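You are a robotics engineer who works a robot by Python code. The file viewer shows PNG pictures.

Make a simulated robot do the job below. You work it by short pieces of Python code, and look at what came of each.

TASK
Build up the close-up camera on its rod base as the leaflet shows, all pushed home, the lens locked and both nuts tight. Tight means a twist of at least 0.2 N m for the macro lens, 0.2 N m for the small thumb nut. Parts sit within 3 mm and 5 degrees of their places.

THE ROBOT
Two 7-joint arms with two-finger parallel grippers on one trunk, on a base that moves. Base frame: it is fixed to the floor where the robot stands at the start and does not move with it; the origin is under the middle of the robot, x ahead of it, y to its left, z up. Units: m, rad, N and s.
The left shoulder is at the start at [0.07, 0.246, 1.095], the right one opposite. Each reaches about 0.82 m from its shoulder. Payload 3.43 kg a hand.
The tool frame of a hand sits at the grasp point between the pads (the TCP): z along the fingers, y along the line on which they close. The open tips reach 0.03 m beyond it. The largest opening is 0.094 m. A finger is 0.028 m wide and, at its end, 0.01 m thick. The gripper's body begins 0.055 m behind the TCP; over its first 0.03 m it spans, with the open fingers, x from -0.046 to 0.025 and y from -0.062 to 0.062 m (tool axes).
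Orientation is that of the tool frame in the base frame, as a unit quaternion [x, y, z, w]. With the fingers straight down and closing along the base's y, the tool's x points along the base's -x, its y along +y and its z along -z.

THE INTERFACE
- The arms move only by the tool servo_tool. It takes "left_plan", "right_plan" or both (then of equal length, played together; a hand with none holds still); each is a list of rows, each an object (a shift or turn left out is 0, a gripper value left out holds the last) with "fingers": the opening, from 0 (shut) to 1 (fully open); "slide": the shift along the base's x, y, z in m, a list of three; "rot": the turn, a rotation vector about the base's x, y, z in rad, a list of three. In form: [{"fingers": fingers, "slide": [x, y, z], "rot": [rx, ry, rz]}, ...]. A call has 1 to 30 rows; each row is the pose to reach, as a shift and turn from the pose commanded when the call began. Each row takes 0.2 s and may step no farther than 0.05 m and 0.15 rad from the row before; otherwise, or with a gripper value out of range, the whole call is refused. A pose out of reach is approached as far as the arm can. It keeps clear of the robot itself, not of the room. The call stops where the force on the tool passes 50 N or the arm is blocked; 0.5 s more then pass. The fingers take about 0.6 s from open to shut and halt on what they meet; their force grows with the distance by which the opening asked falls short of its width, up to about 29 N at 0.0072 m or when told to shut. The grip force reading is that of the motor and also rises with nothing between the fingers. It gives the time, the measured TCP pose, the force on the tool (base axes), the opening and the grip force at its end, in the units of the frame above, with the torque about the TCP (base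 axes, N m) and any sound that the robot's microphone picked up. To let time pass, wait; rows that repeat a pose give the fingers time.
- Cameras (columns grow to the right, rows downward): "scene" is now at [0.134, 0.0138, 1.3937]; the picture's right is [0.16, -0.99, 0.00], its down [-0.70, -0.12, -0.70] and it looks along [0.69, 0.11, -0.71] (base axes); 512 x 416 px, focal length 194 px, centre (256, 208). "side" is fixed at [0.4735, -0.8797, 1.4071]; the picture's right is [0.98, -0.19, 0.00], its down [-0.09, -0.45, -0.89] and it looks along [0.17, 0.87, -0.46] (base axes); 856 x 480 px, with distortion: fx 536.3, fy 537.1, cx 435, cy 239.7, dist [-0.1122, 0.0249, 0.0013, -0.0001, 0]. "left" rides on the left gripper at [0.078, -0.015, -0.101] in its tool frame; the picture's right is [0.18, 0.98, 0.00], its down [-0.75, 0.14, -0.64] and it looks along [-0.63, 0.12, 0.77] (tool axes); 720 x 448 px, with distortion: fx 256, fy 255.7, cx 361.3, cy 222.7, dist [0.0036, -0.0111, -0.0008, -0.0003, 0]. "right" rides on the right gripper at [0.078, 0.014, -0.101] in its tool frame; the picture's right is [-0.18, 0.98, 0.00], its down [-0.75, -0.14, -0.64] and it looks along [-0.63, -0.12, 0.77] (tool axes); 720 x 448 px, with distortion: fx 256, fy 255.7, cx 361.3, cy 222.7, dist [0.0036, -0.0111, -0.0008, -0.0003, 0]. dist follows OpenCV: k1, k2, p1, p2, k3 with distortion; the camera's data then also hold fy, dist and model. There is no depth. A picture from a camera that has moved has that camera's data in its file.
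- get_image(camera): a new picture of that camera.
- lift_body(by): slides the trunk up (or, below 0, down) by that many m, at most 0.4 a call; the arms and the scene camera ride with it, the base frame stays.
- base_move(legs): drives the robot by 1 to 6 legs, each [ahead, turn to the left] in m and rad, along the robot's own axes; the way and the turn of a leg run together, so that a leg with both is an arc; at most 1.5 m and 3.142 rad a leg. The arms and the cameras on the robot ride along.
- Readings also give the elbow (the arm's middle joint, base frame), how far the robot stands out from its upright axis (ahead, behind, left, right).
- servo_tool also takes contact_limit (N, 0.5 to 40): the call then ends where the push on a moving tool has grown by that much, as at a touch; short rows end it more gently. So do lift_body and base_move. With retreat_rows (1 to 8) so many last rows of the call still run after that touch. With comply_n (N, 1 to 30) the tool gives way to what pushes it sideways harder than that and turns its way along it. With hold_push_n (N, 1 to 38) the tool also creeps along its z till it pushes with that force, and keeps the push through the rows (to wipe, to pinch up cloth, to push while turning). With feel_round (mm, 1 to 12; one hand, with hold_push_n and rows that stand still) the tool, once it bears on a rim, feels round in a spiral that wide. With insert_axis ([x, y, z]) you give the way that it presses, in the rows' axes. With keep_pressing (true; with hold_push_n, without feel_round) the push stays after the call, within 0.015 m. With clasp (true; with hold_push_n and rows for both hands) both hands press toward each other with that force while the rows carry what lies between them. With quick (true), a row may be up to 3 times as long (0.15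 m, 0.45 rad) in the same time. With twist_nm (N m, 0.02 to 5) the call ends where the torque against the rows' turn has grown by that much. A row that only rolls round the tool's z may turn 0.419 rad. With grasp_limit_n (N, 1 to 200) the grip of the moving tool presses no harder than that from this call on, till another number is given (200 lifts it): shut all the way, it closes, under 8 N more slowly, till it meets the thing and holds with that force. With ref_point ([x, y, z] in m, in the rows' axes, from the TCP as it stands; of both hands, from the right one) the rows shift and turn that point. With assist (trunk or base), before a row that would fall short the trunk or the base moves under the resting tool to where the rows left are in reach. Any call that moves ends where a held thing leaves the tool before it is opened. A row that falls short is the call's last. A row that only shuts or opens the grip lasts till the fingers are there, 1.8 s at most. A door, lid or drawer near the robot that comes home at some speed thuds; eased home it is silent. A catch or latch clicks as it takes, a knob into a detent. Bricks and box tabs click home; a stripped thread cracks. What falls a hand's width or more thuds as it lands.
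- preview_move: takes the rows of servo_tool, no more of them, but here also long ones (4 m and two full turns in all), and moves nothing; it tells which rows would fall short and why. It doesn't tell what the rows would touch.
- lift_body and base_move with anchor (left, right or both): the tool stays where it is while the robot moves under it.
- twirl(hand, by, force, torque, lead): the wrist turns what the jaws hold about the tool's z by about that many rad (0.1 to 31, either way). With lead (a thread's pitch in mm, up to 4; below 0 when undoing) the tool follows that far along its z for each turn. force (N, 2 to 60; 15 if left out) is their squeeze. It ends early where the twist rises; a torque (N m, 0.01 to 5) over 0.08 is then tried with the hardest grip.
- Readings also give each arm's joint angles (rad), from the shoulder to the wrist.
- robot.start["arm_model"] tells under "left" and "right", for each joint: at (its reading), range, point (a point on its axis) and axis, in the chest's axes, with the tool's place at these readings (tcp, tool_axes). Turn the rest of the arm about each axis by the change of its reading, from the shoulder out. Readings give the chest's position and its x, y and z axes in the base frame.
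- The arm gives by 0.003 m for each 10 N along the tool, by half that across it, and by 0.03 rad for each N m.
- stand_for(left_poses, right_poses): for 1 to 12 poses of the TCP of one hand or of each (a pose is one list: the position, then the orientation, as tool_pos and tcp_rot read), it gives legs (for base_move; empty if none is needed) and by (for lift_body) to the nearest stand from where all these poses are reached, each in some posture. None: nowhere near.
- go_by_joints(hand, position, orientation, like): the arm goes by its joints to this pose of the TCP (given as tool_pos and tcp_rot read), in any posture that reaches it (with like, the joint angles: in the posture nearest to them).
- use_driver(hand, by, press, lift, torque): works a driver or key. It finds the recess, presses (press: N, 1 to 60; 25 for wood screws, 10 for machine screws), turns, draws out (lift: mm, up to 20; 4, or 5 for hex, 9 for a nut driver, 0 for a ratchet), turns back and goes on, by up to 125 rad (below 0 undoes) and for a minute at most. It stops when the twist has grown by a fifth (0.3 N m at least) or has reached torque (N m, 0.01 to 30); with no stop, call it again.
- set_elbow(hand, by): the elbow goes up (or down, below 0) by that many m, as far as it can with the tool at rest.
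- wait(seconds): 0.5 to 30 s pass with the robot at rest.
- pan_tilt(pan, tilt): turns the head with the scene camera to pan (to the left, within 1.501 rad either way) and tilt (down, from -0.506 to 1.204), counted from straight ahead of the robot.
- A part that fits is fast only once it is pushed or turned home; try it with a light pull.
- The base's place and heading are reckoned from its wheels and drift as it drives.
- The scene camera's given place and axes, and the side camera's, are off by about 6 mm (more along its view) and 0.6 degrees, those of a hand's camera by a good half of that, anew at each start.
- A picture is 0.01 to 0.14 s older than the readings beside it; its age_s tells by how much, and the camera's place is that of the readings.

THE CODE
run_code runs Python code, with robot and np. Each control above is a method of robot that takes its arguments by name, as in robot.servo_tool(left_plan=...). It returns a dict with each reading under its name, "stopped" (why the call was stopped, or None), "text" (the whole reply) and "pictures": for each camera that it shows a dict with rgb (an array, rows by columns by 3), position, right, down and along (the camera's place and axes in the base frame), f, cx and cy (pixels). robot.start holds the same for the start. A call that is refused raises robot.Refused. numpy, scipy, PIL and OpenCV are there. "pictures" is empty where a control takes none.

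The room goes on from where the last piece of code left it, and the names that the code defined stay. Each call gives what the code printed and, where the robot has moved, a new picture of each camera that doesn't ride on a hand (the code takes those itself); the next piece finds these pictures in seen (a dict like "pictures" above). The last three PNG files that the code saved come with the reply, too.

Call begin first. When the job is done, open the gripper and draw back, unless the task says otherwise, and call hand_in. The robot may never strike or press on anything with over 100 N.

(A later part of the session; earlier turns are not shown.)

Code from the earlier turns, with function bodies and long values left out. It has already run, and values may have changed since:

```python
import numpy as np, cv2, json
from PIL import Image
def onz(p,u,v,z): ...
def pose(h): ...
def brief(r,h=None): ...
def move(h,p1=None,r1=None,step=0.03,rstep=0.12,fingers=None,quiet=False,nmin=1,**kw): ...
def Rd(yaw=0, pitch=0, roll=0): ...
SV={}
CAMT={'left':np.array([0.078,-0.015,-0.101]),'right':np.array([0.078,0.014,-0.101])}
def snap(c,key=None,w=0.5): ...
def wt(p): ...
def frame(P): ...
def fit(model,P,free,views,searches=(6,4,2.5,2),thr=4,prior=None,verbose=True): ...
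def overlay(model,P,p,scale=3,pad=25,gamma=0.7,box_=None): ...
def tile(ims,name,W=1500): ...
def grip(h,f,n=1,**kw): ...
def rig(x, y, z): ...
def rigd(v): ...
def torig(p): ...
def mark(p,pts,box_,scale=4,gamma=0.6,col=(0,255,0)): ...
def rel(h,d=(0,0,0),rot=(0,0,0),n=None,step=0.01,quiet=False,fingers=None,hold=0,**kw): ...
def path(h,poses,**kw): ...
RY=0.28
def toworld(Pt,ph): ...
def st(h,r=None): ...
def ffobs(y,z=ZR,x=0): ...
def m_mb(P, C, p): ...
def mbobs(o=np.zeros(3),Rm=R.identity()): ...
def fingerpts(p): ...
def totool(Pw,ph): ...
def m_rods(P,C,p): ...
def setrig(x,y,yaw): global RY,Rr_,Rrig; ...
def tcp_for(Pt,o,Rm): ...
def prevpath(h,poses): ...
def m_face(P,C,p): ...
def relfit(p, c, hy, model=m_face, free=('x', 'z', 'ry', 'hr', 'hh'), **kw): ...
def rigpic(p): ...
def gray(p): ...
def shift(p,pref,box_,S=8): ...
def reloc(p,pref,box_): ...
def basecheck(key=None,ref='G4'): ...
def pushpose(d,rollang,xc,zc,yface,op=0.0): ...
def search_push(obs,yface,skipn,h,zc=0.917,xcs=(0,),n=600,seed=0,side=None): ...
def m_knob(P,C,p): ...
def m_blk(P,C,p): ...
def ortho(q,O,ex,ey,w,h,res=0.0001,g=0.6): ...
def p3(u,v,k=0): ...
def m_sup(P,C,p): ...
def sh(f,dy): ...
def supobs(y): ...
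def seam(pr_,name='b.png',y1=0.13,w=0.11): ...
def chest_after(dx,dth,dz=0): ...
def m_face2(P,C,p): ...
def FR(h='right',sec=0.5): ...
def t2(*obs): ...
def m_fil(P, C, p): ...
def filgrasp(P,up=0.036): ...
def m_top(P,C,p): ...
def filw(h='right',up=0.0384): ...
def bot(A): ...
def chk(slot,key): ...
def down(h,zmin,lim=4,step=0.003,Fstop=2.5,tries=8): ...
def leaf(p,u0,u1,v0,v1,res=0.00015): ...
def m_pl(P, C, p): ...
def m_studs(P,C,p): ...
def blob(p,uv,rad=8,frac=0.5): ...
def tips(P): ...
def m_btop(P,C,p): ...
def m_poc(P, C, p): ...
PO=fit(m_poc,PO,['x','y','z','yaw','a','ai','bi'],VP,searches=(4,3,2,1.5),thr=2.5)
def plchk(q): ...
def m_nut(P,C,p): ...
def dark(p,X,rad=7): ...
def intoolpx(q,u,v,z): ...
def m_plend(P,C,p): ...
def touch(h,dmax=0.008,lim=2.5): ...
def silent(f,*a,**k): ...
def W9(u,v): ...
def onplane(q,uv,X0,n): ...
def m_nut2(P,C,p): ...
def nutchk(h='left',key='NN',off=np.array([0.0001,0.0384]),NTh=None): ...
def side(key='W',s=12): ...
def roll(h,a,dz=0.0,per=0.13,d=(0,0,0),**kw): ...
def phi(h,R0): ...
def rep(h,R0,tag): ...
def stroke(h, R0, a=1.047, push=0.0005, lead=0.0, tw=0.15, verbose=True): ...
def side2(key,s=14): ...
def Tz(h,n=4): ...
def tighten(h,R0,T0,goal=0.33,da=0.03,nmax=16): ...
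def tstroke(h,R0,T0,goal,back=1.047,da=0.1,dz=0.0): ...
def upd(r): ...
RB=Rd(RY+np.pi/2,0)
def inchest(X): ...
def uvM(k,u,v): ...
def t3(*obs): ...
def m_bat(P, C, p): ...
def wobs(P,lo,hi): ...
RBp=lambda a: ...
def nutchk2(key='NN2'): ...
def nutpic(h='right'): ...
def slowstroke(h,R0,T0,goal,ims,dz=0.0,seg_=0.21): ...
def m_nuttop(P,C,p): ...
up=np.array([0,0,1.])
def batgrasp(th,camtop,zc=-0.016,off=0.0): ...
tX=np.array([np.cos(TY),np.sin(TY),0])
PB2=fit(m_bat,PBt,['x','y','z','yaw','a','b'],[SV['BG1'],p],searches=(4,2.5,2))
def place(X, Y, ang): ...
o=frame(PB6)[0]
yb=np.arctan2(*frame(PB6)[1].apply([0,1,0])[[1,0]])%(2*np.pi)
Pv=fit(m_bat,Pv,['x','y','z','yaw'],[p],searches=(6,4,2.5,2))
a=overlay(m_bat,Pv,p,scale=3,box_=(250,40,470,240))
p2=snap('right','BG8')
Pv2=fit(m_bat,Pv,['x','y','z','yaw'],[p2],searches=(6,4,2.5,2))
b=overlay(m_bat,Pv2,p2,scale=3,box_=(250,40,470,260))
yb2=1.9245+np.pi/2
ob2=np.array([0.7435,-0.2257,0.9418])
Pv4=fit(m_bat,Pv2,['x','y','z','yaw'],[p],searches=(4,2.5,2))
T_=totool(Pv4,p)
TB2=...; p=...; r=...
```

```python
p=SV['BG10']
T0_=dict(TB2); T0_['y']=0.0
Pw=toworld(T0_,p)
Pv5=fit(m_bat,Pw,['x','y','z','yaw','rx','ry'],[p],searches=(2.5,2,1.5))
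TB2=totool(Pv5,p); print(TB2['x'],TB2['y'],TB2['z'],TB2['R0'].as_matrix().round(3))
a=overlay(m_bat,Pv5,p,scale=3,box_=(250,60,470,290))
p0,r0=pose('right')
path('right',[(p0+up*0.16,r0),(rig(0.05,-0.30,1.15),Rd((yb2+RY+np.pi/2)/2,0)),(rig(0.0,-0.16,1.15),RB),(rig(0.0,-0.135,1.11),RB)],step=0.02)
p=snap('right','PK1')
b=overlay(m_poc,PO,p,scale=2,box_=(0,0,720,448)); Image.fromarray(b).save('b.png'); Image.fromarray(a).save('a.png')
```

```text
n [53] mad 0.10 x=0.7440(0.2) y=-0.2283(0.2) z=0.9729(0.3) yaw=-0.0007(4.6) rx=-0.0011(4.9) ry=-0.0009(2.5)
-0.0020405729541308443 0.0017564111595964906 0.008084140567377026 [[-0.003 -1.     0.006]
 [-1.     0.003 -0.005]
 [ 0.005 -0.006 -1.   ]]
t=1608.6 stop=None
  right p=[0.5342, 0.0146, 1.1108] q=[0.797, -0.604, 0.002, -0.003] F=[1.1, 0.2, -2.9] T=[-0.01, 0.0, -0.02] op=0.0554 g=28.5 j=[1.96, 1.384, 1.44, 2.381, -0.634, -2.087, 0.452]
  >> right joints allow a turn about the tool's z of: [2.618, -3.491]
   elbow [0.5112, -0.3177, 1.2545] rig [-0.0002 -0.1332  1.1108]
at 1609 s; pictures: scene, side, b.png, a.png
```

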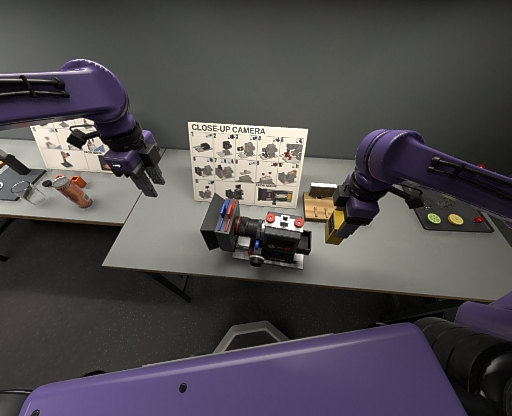

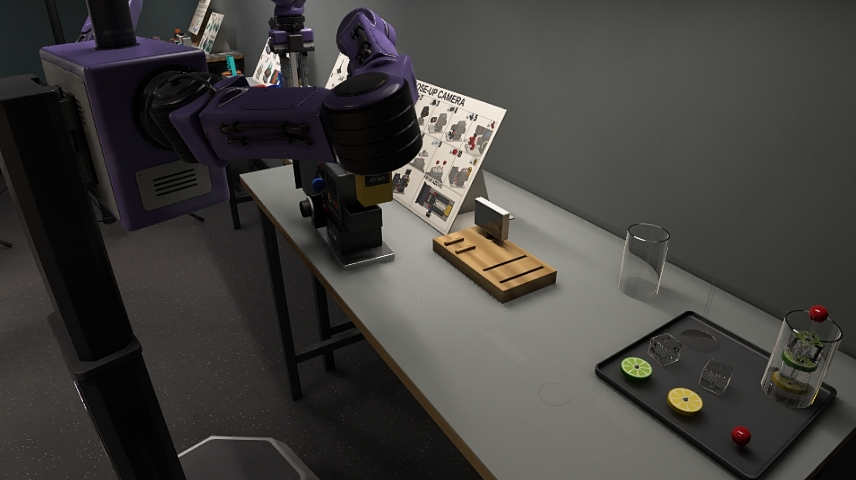

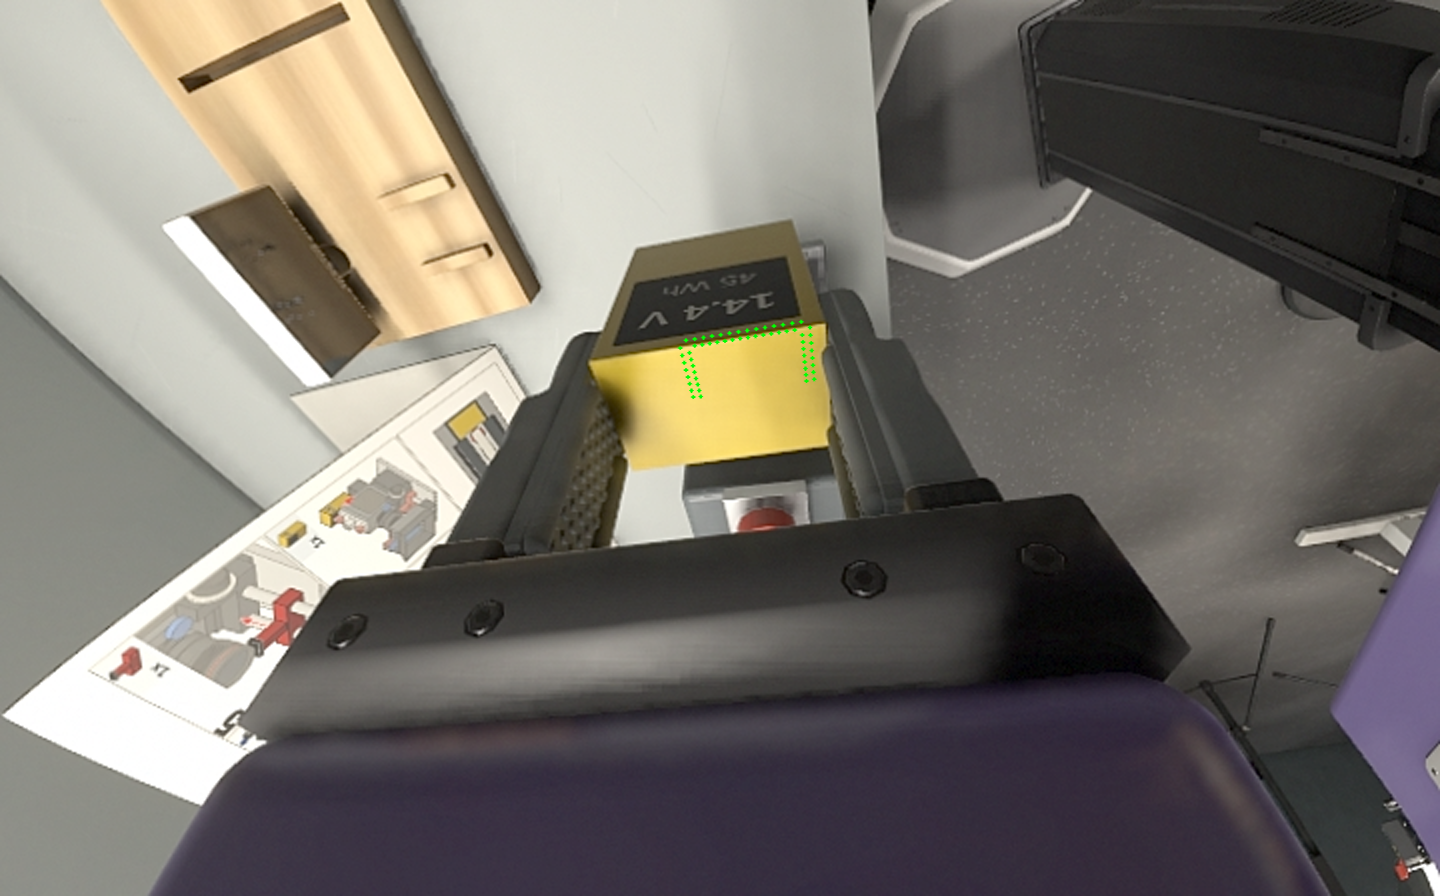

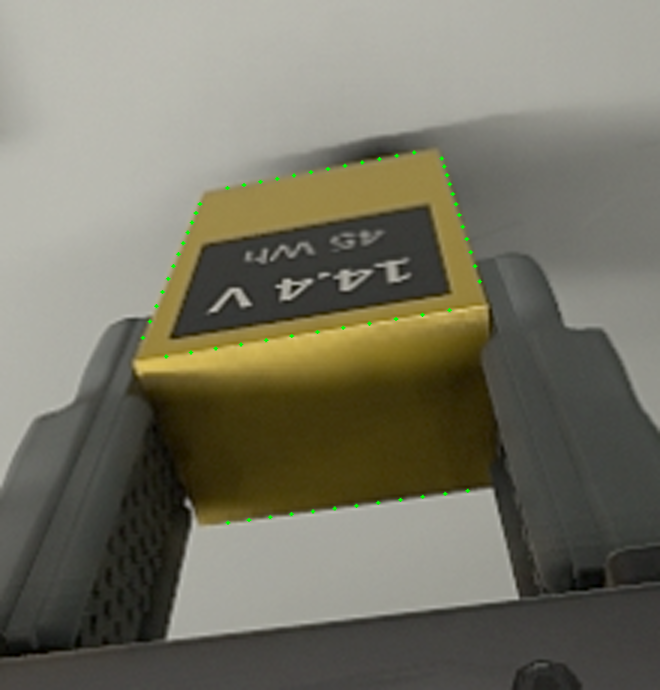

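```python
path('right',[(rig(0.0,-0.135,1.19),RB),(rig(0.0,-0.05,1.19),RB)],step=0.02)
pa=snap('right','PK2')
path('right',[(rig(0.0,-0.08,1.19),RB)],step=0.02)
r=move('right',rig(0.0,-0.08,1.13),RB,contact_limit=3,step=0.005)
pb=snap('right','PK3')
a=overlay(m_poc,PO,pa,scale=5,box_=(290,40,450,170),gamma=0.5);b=overlay(m_poc,PO,pb,scale=5,box_=(290,40,450,170),gamma=0.5)
tile([a,b,mark(pa,[],(290,40,450,170),5,0.5),mark(pb,[],(290,40,450,170),5,0.5)],'a.png',1700)
```

```text
t=1611.9 stop=None
  right p=[0.5117, 0.0946, 1.1896] q=[0.798, -0.603, -0.001, 0.001] F=[0.4, -0.6, -2.6] T=[-0.05, -0.01, 0.0] op=0.0554 g=29.0 j=[2.08, 1.0, 1.529, 2.152, -0.367, -2.164, 0.677]
  >> right joints allow a turn about the tool's z of: [2.967, -4.189]
   elbow [0.5517, -0.234, 1.3116] rig [ 0.0002 -0.0501  1.1896]
t=1613.4 stop=None
  right p=[0.5191, 0.0673, 1.1909] q=[0.798, -0.603, 0.002, -0.004] F=[0.2, 0.8, -2.9] T=[-0.02, 0.02, 0.0] op=0.0554 g=29.2 j=[2.112, 1.112, 1.513, 2.206, -0.346, -2.204, 0.649]
  >> right joints allow a turn about the tool's z of: [2.793, -4.189]
   elbow [0.5396, -0.2588, 1.3042] rig [-0.0002 -0.0784  1.1909]
t=1616.6 stop=None
  right p=[0.5193, 0.0656, 1.1307] q=[0.799, -0.601, 0.001, 0.0] F=[0.6, 0.4, -2.5] T=[0.0, -0.01, 0.01] op=0.0554 g=29.1 j=[1.984, 1.159, 1.468, 2.29, -0.571, -2.056, 0.562]
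  >> right joints allow a turn about the tool's z of: [2.967, -4.189]
at 1617 s; pictures: scene, side, a.png
```

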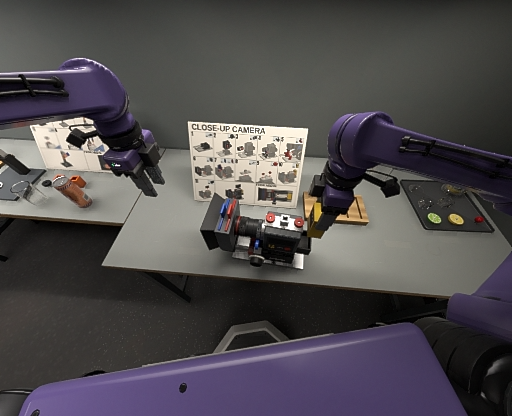

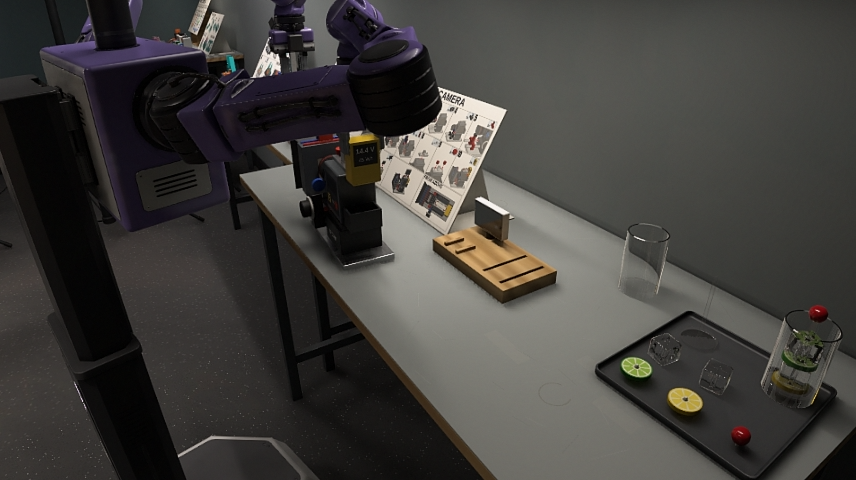

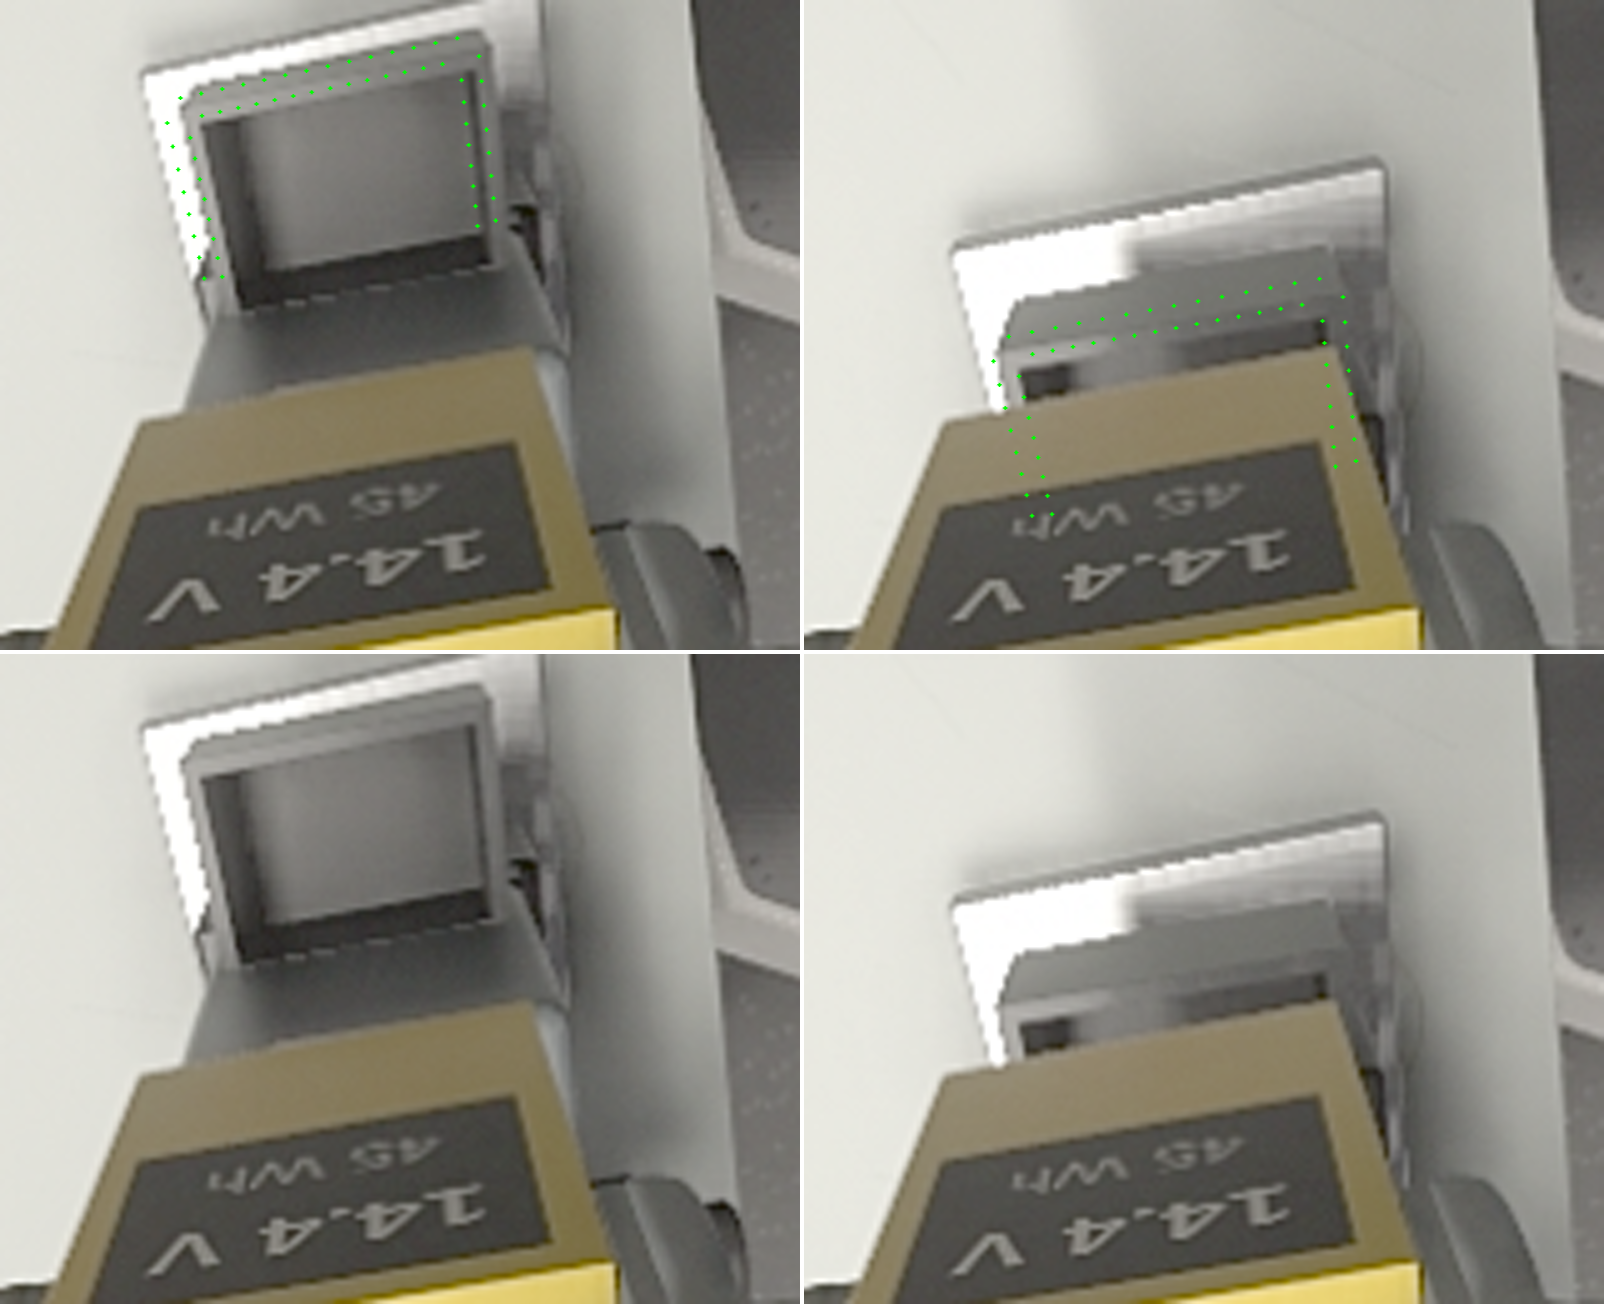

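```python
pa=SV['PK2']
for x,y in ((202,121),(474,71),(494,267),(242,313)):
    print(torig(onz(pa,290+x/5-0.4,40+y/5-0.4,0.9794)))
pb=SV['PK3']
for x,y in ((1019-804,1021-654),(1326-804,972-654)):
    print(torig(onz(pb,290+x/5-0.4,40+y/5-0.4,0.9794)))
def batcorn(p,T=None):
    o,Rr=frame(toworld(T or TB2,p)); return o+Rr.apply([[s*0.028,t*0.018,z] for z in(-0.08,0) for s,t in((1,-1),(-1,-1),(-1,1),(1,1))])
print(np.array([torig(c) for c in batcorn(pb)]))
r=move('right',rig(0.0,-0.073,1.125),RB,contact_limit=3,step=0.003)
r=move('right',rig(0.0,-0.073,1.076),RB,contact_limit=3,step=0.002)
pc=snap('right','PK4'); st('right')
print(np.array([torig(c) for c in batcorn(pc)]))
tile([mark(pc,batcorn(pc)[:2],(295,80,425,150),12,0.5)],'a.png',1700)
```

```text
[ 0.025  -0.0848  0.9794]
[-0.0316 -0.0832  0.9794]
[-0.0313 -0.0461  0.9794]
[ 0.0258 -0.047   0.9794]
[ 0.0278 -0.084   0.9794]
[-0.0296 -0.0825  0.9794]
[[ 0.0258 -0.0953  1.0419]
 [-0.0302 -0.0958  1.0423]
 [-0.0305 -0.0598  1.0425]
 [ 0.0255 -0.0593  1.0422]
 [ 0.0263 -0.096   1.1219]
 [-0.0297 -0.0964  1.1223]
 [-0.03   -0.0604  1.1225]
 [ 0.026  -0.06    1.1222]]
t=1618.2 stop=None
  right p=[0.5186, 0.0709, 1.1243] q=[0.799, -0.601, 0.0, 0.001] F=[1.0, -0.7, -1.7] T=[-0.01, -0.01, -0.01] op=0.0554 g=29.2 j=[1.904, 1.138, 1.52, 2.286, -0.607, -2.056, 0.581]
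  >> right joints allow a turn about the tool's z of: [3.142, -4.189]
t=1623.6 stop=None
  right p=[0.5166, 0.074, 1.0765] q=[0.797, -0.604, 0.001, 0.002] F=[0.0, 1.1, -2.2] T=[0.0, -0.02, 0.0] op=0.0554 g=28.9 j=[1.806, 1.148, 1.464, 2.321, -0.799, -1.932, 0.536]
  >> right joints allow a turn about the tool's z of: [3.491, -4.189]
 right rig [-0.0007 -0.0712  1.0764] z [-0.002 -0.004 -1.   ] x [-0.004 -1.     0.004] F [ 0.4 -0.2 -2.4] T [-0.01 -0.02 -0.01] op 0.0554
[[ 0.0251 -0.0865  0.988 ]
 [-0.0309 -0.0865  0.9884]
 [-0.0309 -0.0505  0.9886]
 [ 0.0251 -0.0505  0.9883]
 [ 0.0256 -0.0871  1.068 ]
 [-0.0304 -0.0872  1.0683]
 [-0.0304 -0.0512  1.0686]
 [ 0.0256 -0.0511  1.0683]]
at 1624 s; pictures: scene, side, a.png
```

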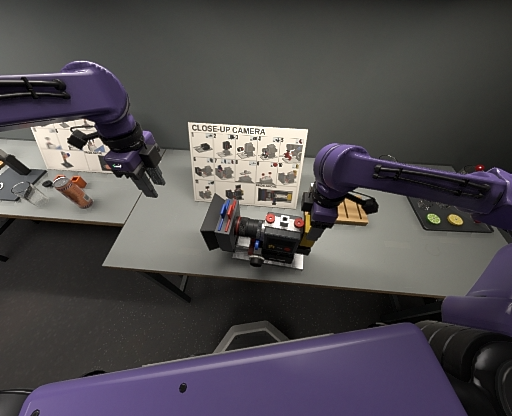

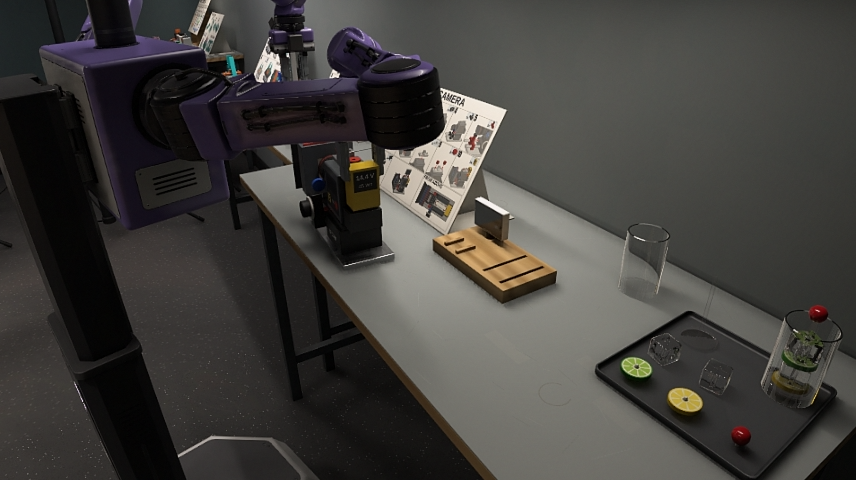

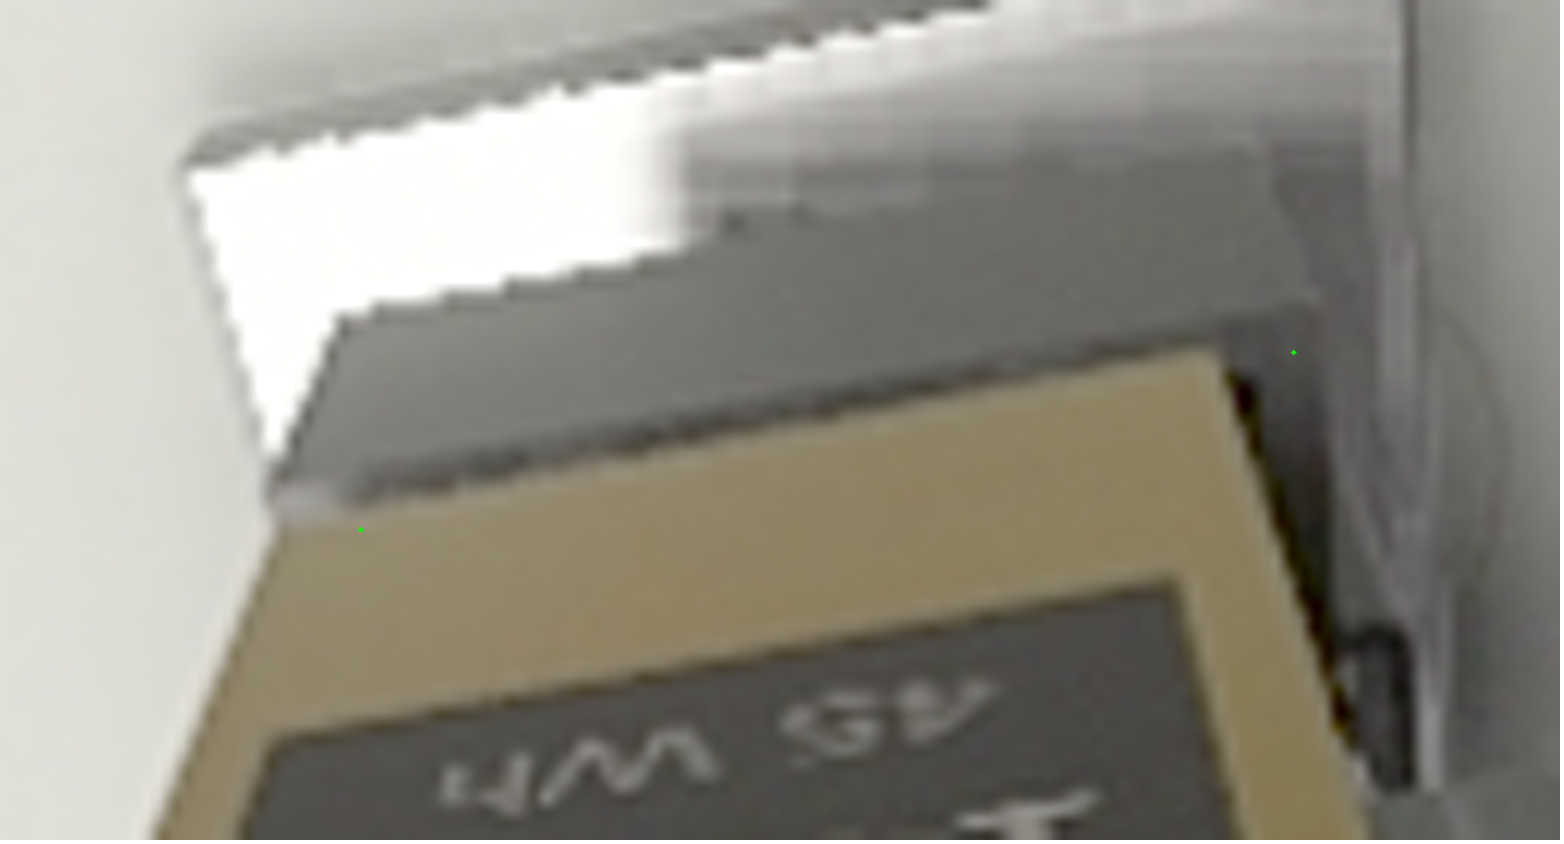

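```python
for k in ('BG3','BG4','BG5','BG6','BG9','BG10','PK1','PK2','PK3','PK4'):
    p=SV[k]; print(k,(p['tq'].inv().apply(np.array(p['position'])-p['tp'])*1000).round(1))
print(CAMT['right'])
```

```text
BG3 [ 71.8  13.8 -99.6]
BG4 [ 71.8  14.8 -99.2]
BG5 [ 71.7  15.  -97.9]
BG6 [ 71.9  16.1 -97. ]
BG9 [ 73.   15.9 -98.9]
BG10 [ 71.7  17.6 -98.6]
PK1 [ 73.8  14.7 -98.6]
PK2 [ 71.2  16.4 -99.7]
PK3 [ 72.3  13.6 -98.9]
PK4 [ 72.8  13.  -99.5]
[ 0.078  0.014 -0.101]
at 1624 s; pictures: none, as the robot has not moved
```

```python
OFFR=np.array([0.0722,0.0151,-0.0989])
def retp(p):
    p['tp']=np.array(p['position'])-p['tq'].apply(OFFR); return p
for k in ('BG9','BG10','PK1','PK2','PK3','PK4'): retp(SV[k])
TB2=totool(Pv5,SV['BG10']); print(TB2['x'],TB2['y'],TB2['z'])
pc=SV['PK4']
Pq=fit(m_bat,toworld(TB2,pc),['x','y','z','yaw','rx','ry'],[pc],searches=(2.5,2,1.5)); T3=totool(Pq,pc); print(T3['x'],T3['y'],T3['z'],T3['R0'].as_matrix().round(3))
print(np.array([torig(c) for c in batcorn(pc)]))
def px(x,y,x0=295,y0=80,s=12): return x0+(x+0.5)/s-0.5,y0+(y+0.5)/s-0.5
for x,y in ((268,490),(1318,293),(1245,368)): print(torig(onz(pc,*px(x,y),0.9794)))
print(torig(pc['tp']))
tile([mark(pc,batcorn(pc)[:2],(295,80,425,150),12,0.5)],'a.png',1700)
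```

```text
-0.0015039694041277126 -0.000720773078449359 0.007756113528842568
n [52] mad 0.03 x=0.5189(0.3) y=0.0755(0.2) z=1.0698(0.3) yaw=-0.0020(5.1) rx=-0.0024(2.3) ry=-0.0045(5.1)
-0.0013398317650272688 -0.000344442253470691 0.0072042962163129 [[-0.001 -1.     0.003]
 [-1.     0.001 -0.001]
 [ 0.001 -0.003 -1.   ]]
[[ 0.0297 -0.0876  0.9889]
 [-0.0263 -0.0877  0.9893]
 [-0.0263 -0.0517  0.9896]
 [ 0.0297 -0.0516  0.9892]
 [ 0.0302 -0.0883  1.0689]
 [-0.0258 -0.0884  1.0693]
 [-0.0258 -0.0524  1.0696]
 [ 0.0302 -0.0523  1.0692]]
[ 0.0319 -0.0872  0.9794]
[-0.0335 -0.0869  0.9794]
[-0.0288 -0.0834  0.9794]
[ 0.0015 -0.0718  1.077 ]
at 1624 s; pictures: a.png
```

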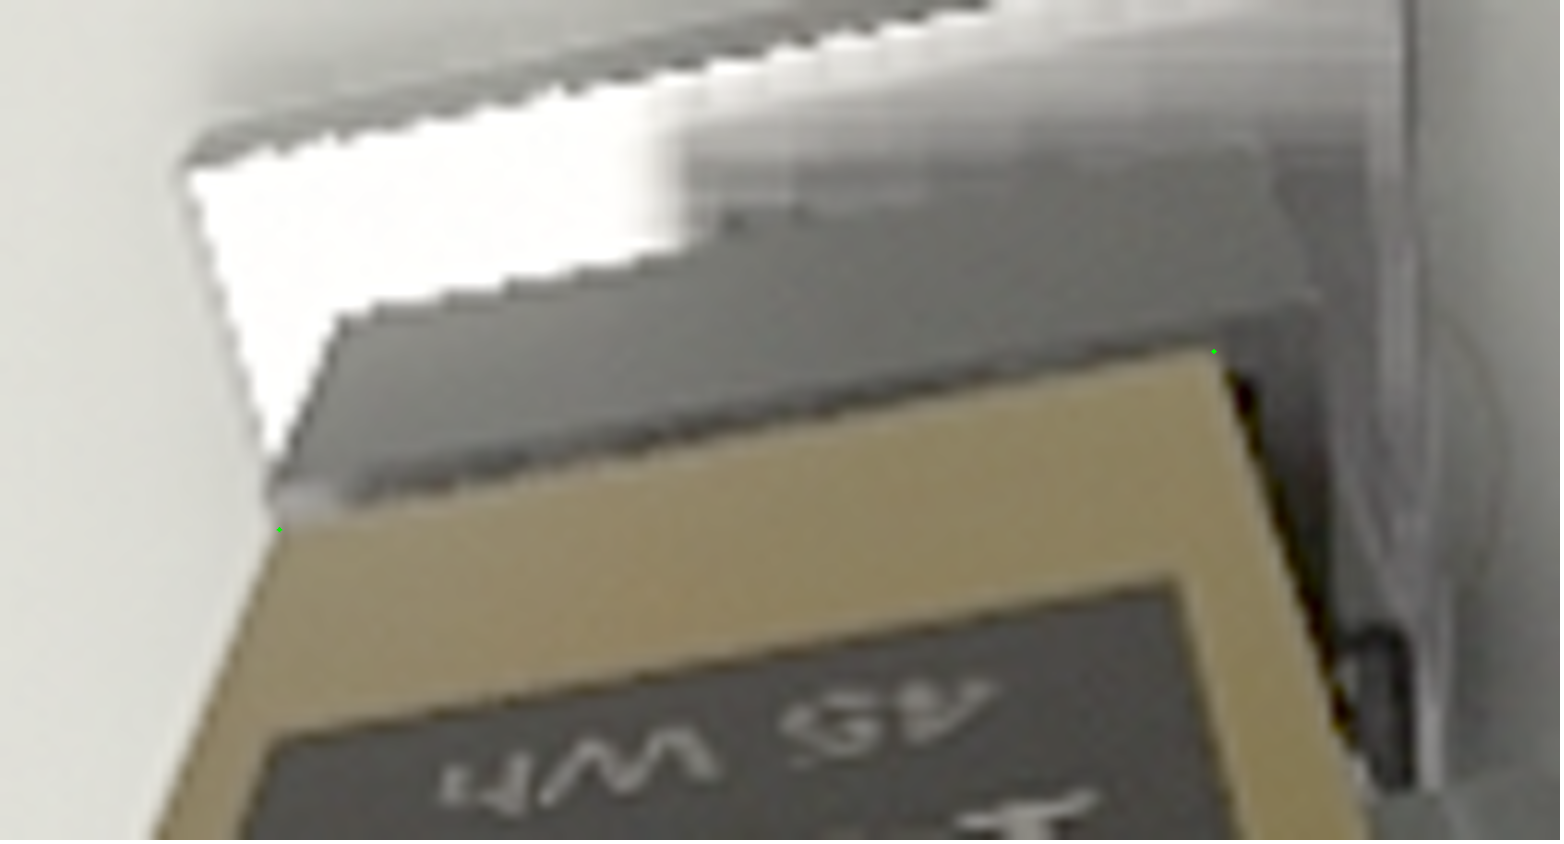

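```python
P0_=dict(PO); c_=frame(PO)[0]+rigd([-0.0028,0.0017,0]); P0_.update(x=c_[0],y=c_[1])
PO2=fit(m_poc,P0_,['x','y','yaw'],[SV['PK2']],searches=(1.5,1.5,1.2)); print(torig(frame(PO2)[0]))
a=overlay(m_poc,PO2,SV['PK2'],scale=7,box_=(310,40,410,120),gamma=0.5)
r=rel('right',rigd([-0.0025,0.0045,-0.005]),n=8,contact_limit=3)
pd=retp(snap('right','PK5')); st('right')
print(np.array([torig(c) for c in batcorn(pd)[:4]]))
tile([mark(pd,batcorn(pd)[:2],(295,80,425,150),12,0.5),a],'a.png',1700)
```

```text
n [59] mad 0.21 x=0.5120(0.1) y=0.0826(0.1) yaw=0.2670(6.1)
[-0.0029 -0.0618  0.9794]
t=1626.5 stop=stopped in row 8 (right hand): the force on the tool changed by as much as was asked; the commanded pose now lies on the row's line, as far along as the tool got
  right p=[0.5141, 0.0768, 1.0706] q=[0.796, -0.605, 0.001, 0.002] F=[-0.4, -2.4, -3.1] T=[-0.07, -0.01, -0.03] op=0.0554 g=29.0 j=[1.799, 1.133, 1.454, 2.325, -0.819, -1.916, 0.546]
  >> right joints allow a turn about the tool's z of: [3.665, -4.189] | stopped in row 8 (right hand): the force on the tool changed by as much as was asked; the commanded pose now lies on the row's line, as far along as the tool got
   rig [-0.0024 -0.0679  1.0706] Frig [-1.  -2.2 -3.1]
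 right rig [-0.0022 -0.0679  1.0711] z [-0.002 -0.004 -1.   ] x [-0.007 -1.     0.004] F [ 0.1 -2.1 -3.3] T [-0.09  0.04 -0.02] op 0.0554
[[ 0.0258 -0.0854  0.9847]
 [-0.0302 -0.0851  0.9852]
 [-0.03   -0.0491  0.9853]
 [ 0.026  -0.0494  0.9848]]
at 1627 s; pictures: scene, side, a.png
```

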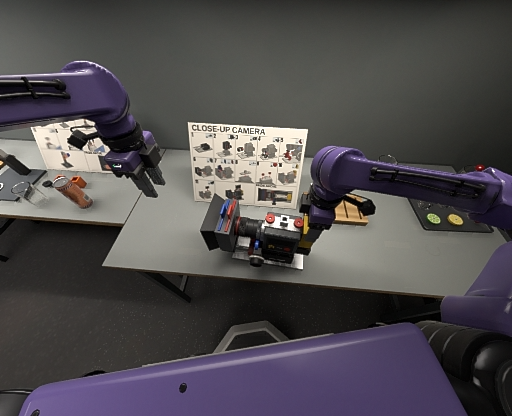

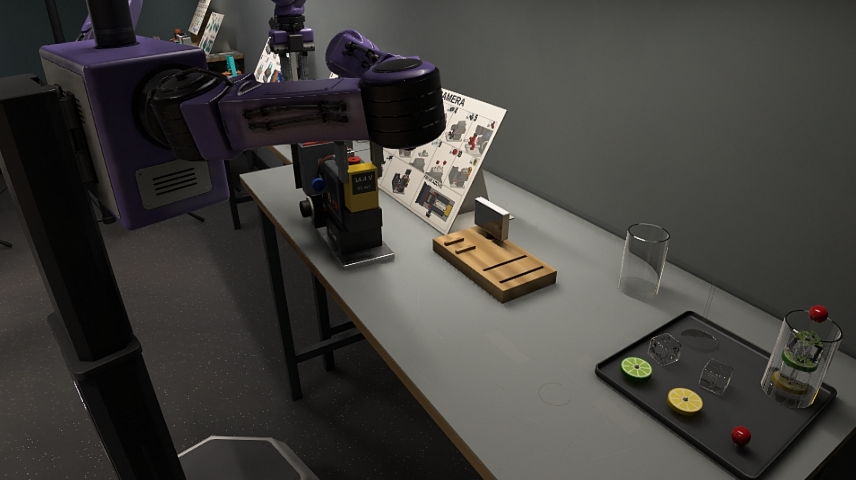

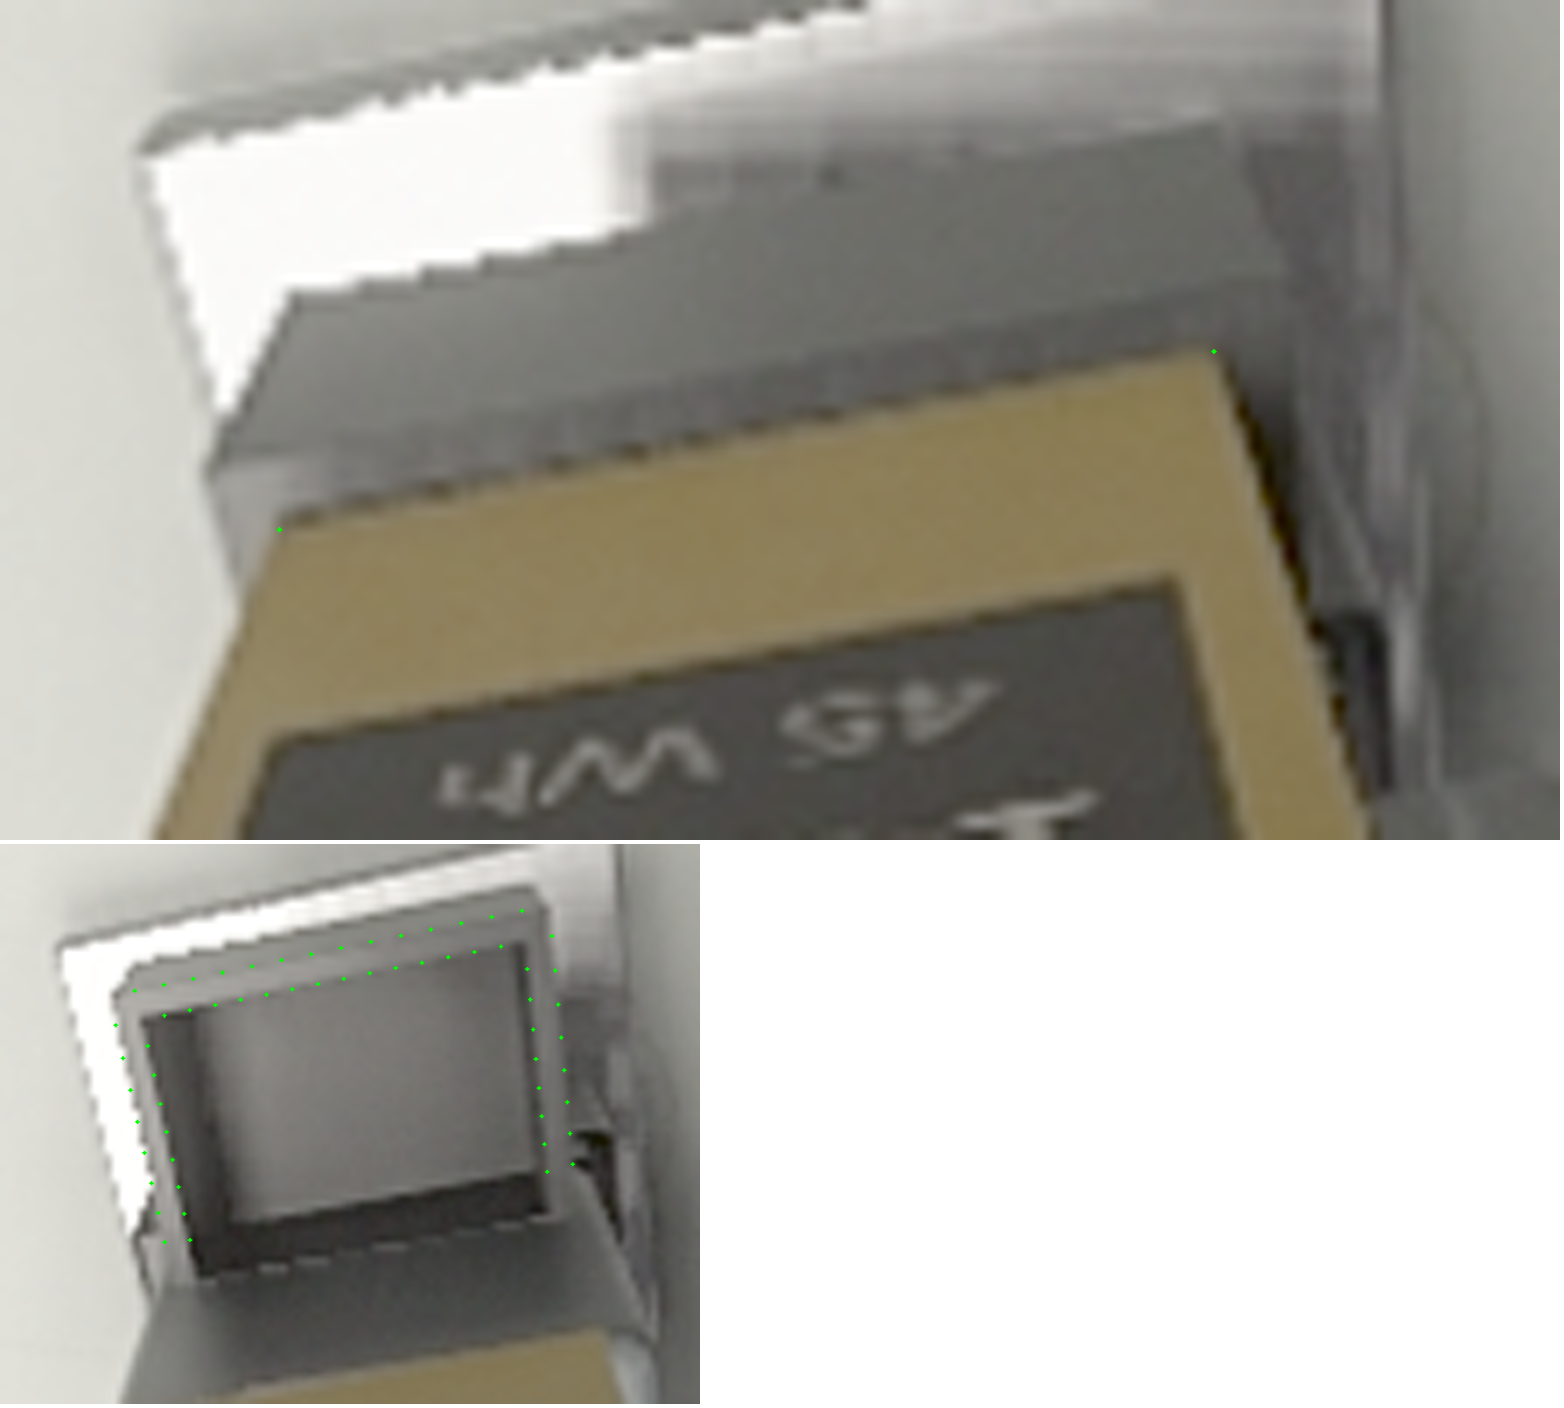

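```python
for x,y in ((207,468),(1283,272),(440,492),(800,420)): print(torig(onz(pd,*px(x,y),0.9794)))
th=0.035
r=rel('right',rigd([0,-0.0003,0]),rot=rigd([th,0,-0.003]),n=6,ref_point=[0,0,-0.021],hold=1)
pe=retp(snap('right','PK6')); st('right'); print(FR('right',1))
print(np.array([torig(c) for c in batcorn(pe)[:4]]))
tile([mark(pe,batcorn(pe)[:2],(295,80,425,150),12,0.5)],'a.png',1700)
```

```text
[ 0.0303 -0.0881  0.9794]
[-0.035  -0.087   0.9794]
[ 0.0167 -0.0841  0.9794]
[-0.0057 -0.0841  0.9794]
t=1628.6 stop=None
  right p=[0.5138, 0.0753, 1.0719] q=[0.795, -0.606, -0.013, -0.009] F=[0.2, -1.9, -3.5] T=[-0.04, 0.02, -0.02] op=0.0554 g=28.7 j=[1.791, 1.164, 1.466, 2.337, -0.836, -1.881, 0.515]
  >> right joints allow a turn about the tool's z of: [2.618, -4.189]
   rig [-0.0031 -0.0693  1.0719] Frig [-0.3 -1.9 -3.5]
 right rig [-0.003  -0.0693  1.072 ] z [-0.002  0.033 -0.999] x [-0.01  -0.999 -0.033] F [-0.2 -3.  -3.3] T [-0.13 -0.01 -0.04] op 0.0554
(array([-0.5078, -1.415 , -3.4   ]), array([-0.0604,  0.0069, -0.04  ]))
[[ 0.0251 -0.0827  0.985 ]
 [-0.0309 -0.0824  0.9855]
 [-0.0307 -0.0464  0.9869]
 [ 0.0253 -0.0467  0.9865]]
at 1630 s; pictures: scene, side, a.png
```

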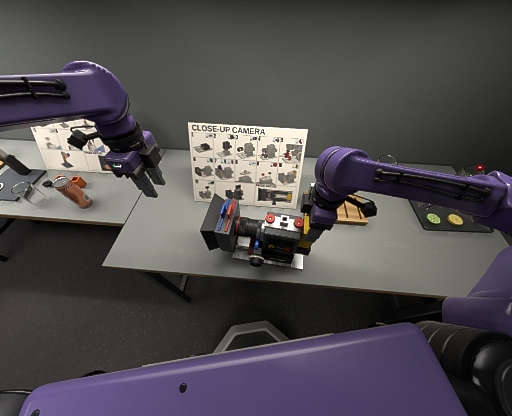

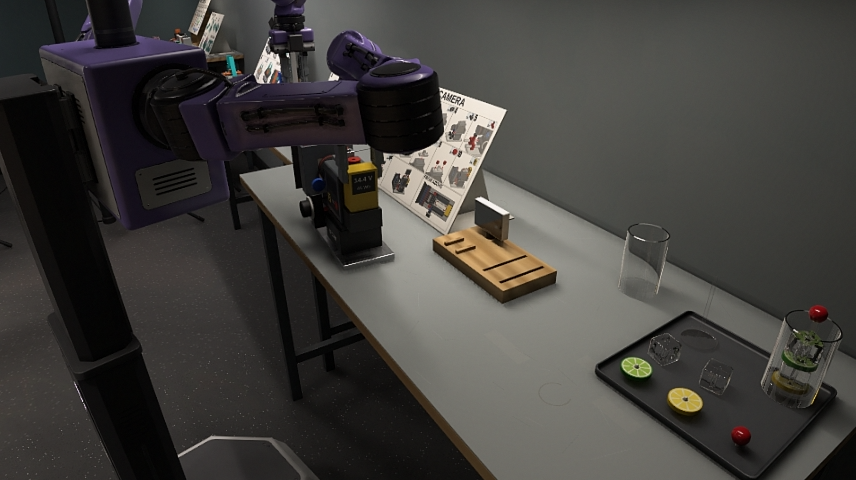

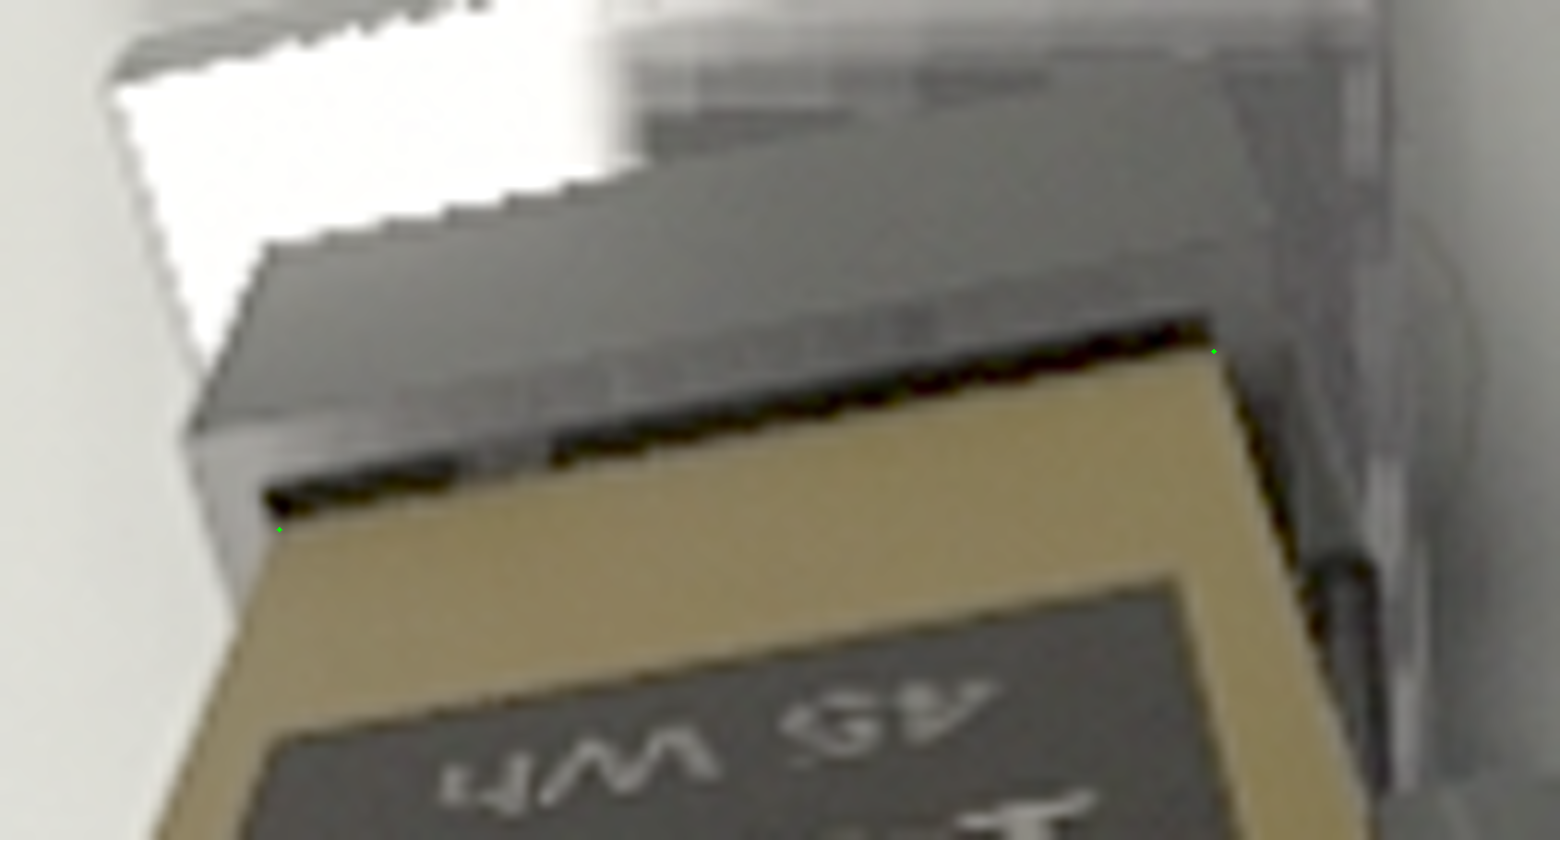

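```python
for x,y in ((261,489),(1210,314),(185,440),(1268,236)): print(torig(onz(pe,*px(x,y),0.9794)))
r=rel('right',rigd([0.0004,0.0001,-0.011]),step=0.0005,contact_limit=3.5)
print(FR('right',1)); st('right')
pf=retp(snap('right','PK7'))
print(np.array([torig(c) for c in batcorn(pf)[:4]]))
tile([mark(pf,batcorn(pf)[:2],(295,80,425,150),12,0.5)],'a.png',1700)
```

```text
[ 0.0267 -0.0834  0.9794]
[-0.0313 -0.0825  0.9794]
[ 0.0304 -0.087   0.9794]
[-0.0351 -0.0861  0.9794]
t=1633.5 stop=stopped in row 14 (right hand): the force on the tool changed by as much as was asked; the commanded pose now lies on the row's line, as far along as the tool got
  right p=[0.5136, 0.076, 1.0681] q=[0.795, -0.606, -0.014, -0.009] F=[0.1, -0.2, -1.7] T=[0.0, 0.0, 0.0] op=0.0554 g=28.9 j=[1.782, 1.169, 1.459, 2.337, -0.855, -1.868, 0.503]
  >> right joints allow a turn about the tool's z of: [2.618, -4.189] | stopped in row 14 (right hand): the force on the tool changed by as much as was asked; the commanded pose now lies on the row's line, as far along as the tool got
   rig [-0.0031 -0.0685  1.0681] Frig [ 0.  -0.2 -1.7]
(array([-0.4117, -1.4424, -1.1   ]), array([-0.0824,  0.0027, -0.08  ]))
 right rig [-0.0031 -0.0682  1.0683] z [-0.001  0.032 -0.999] x [-0.01  -0.999 -0.032] F [-0.4 -1.4 -1.1] T [-0.08  0.   -0.08] op 0.0554
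[[ 0.0255 -0.0844  0.9779]
 [-0.0305 -0.0841  0.9782]
 [-0.0302 -0.0481  0.9796]
 [ 0.0258 -0.0484  0.9793]]
at 1635 s; pictures: scene, side, a.png
```

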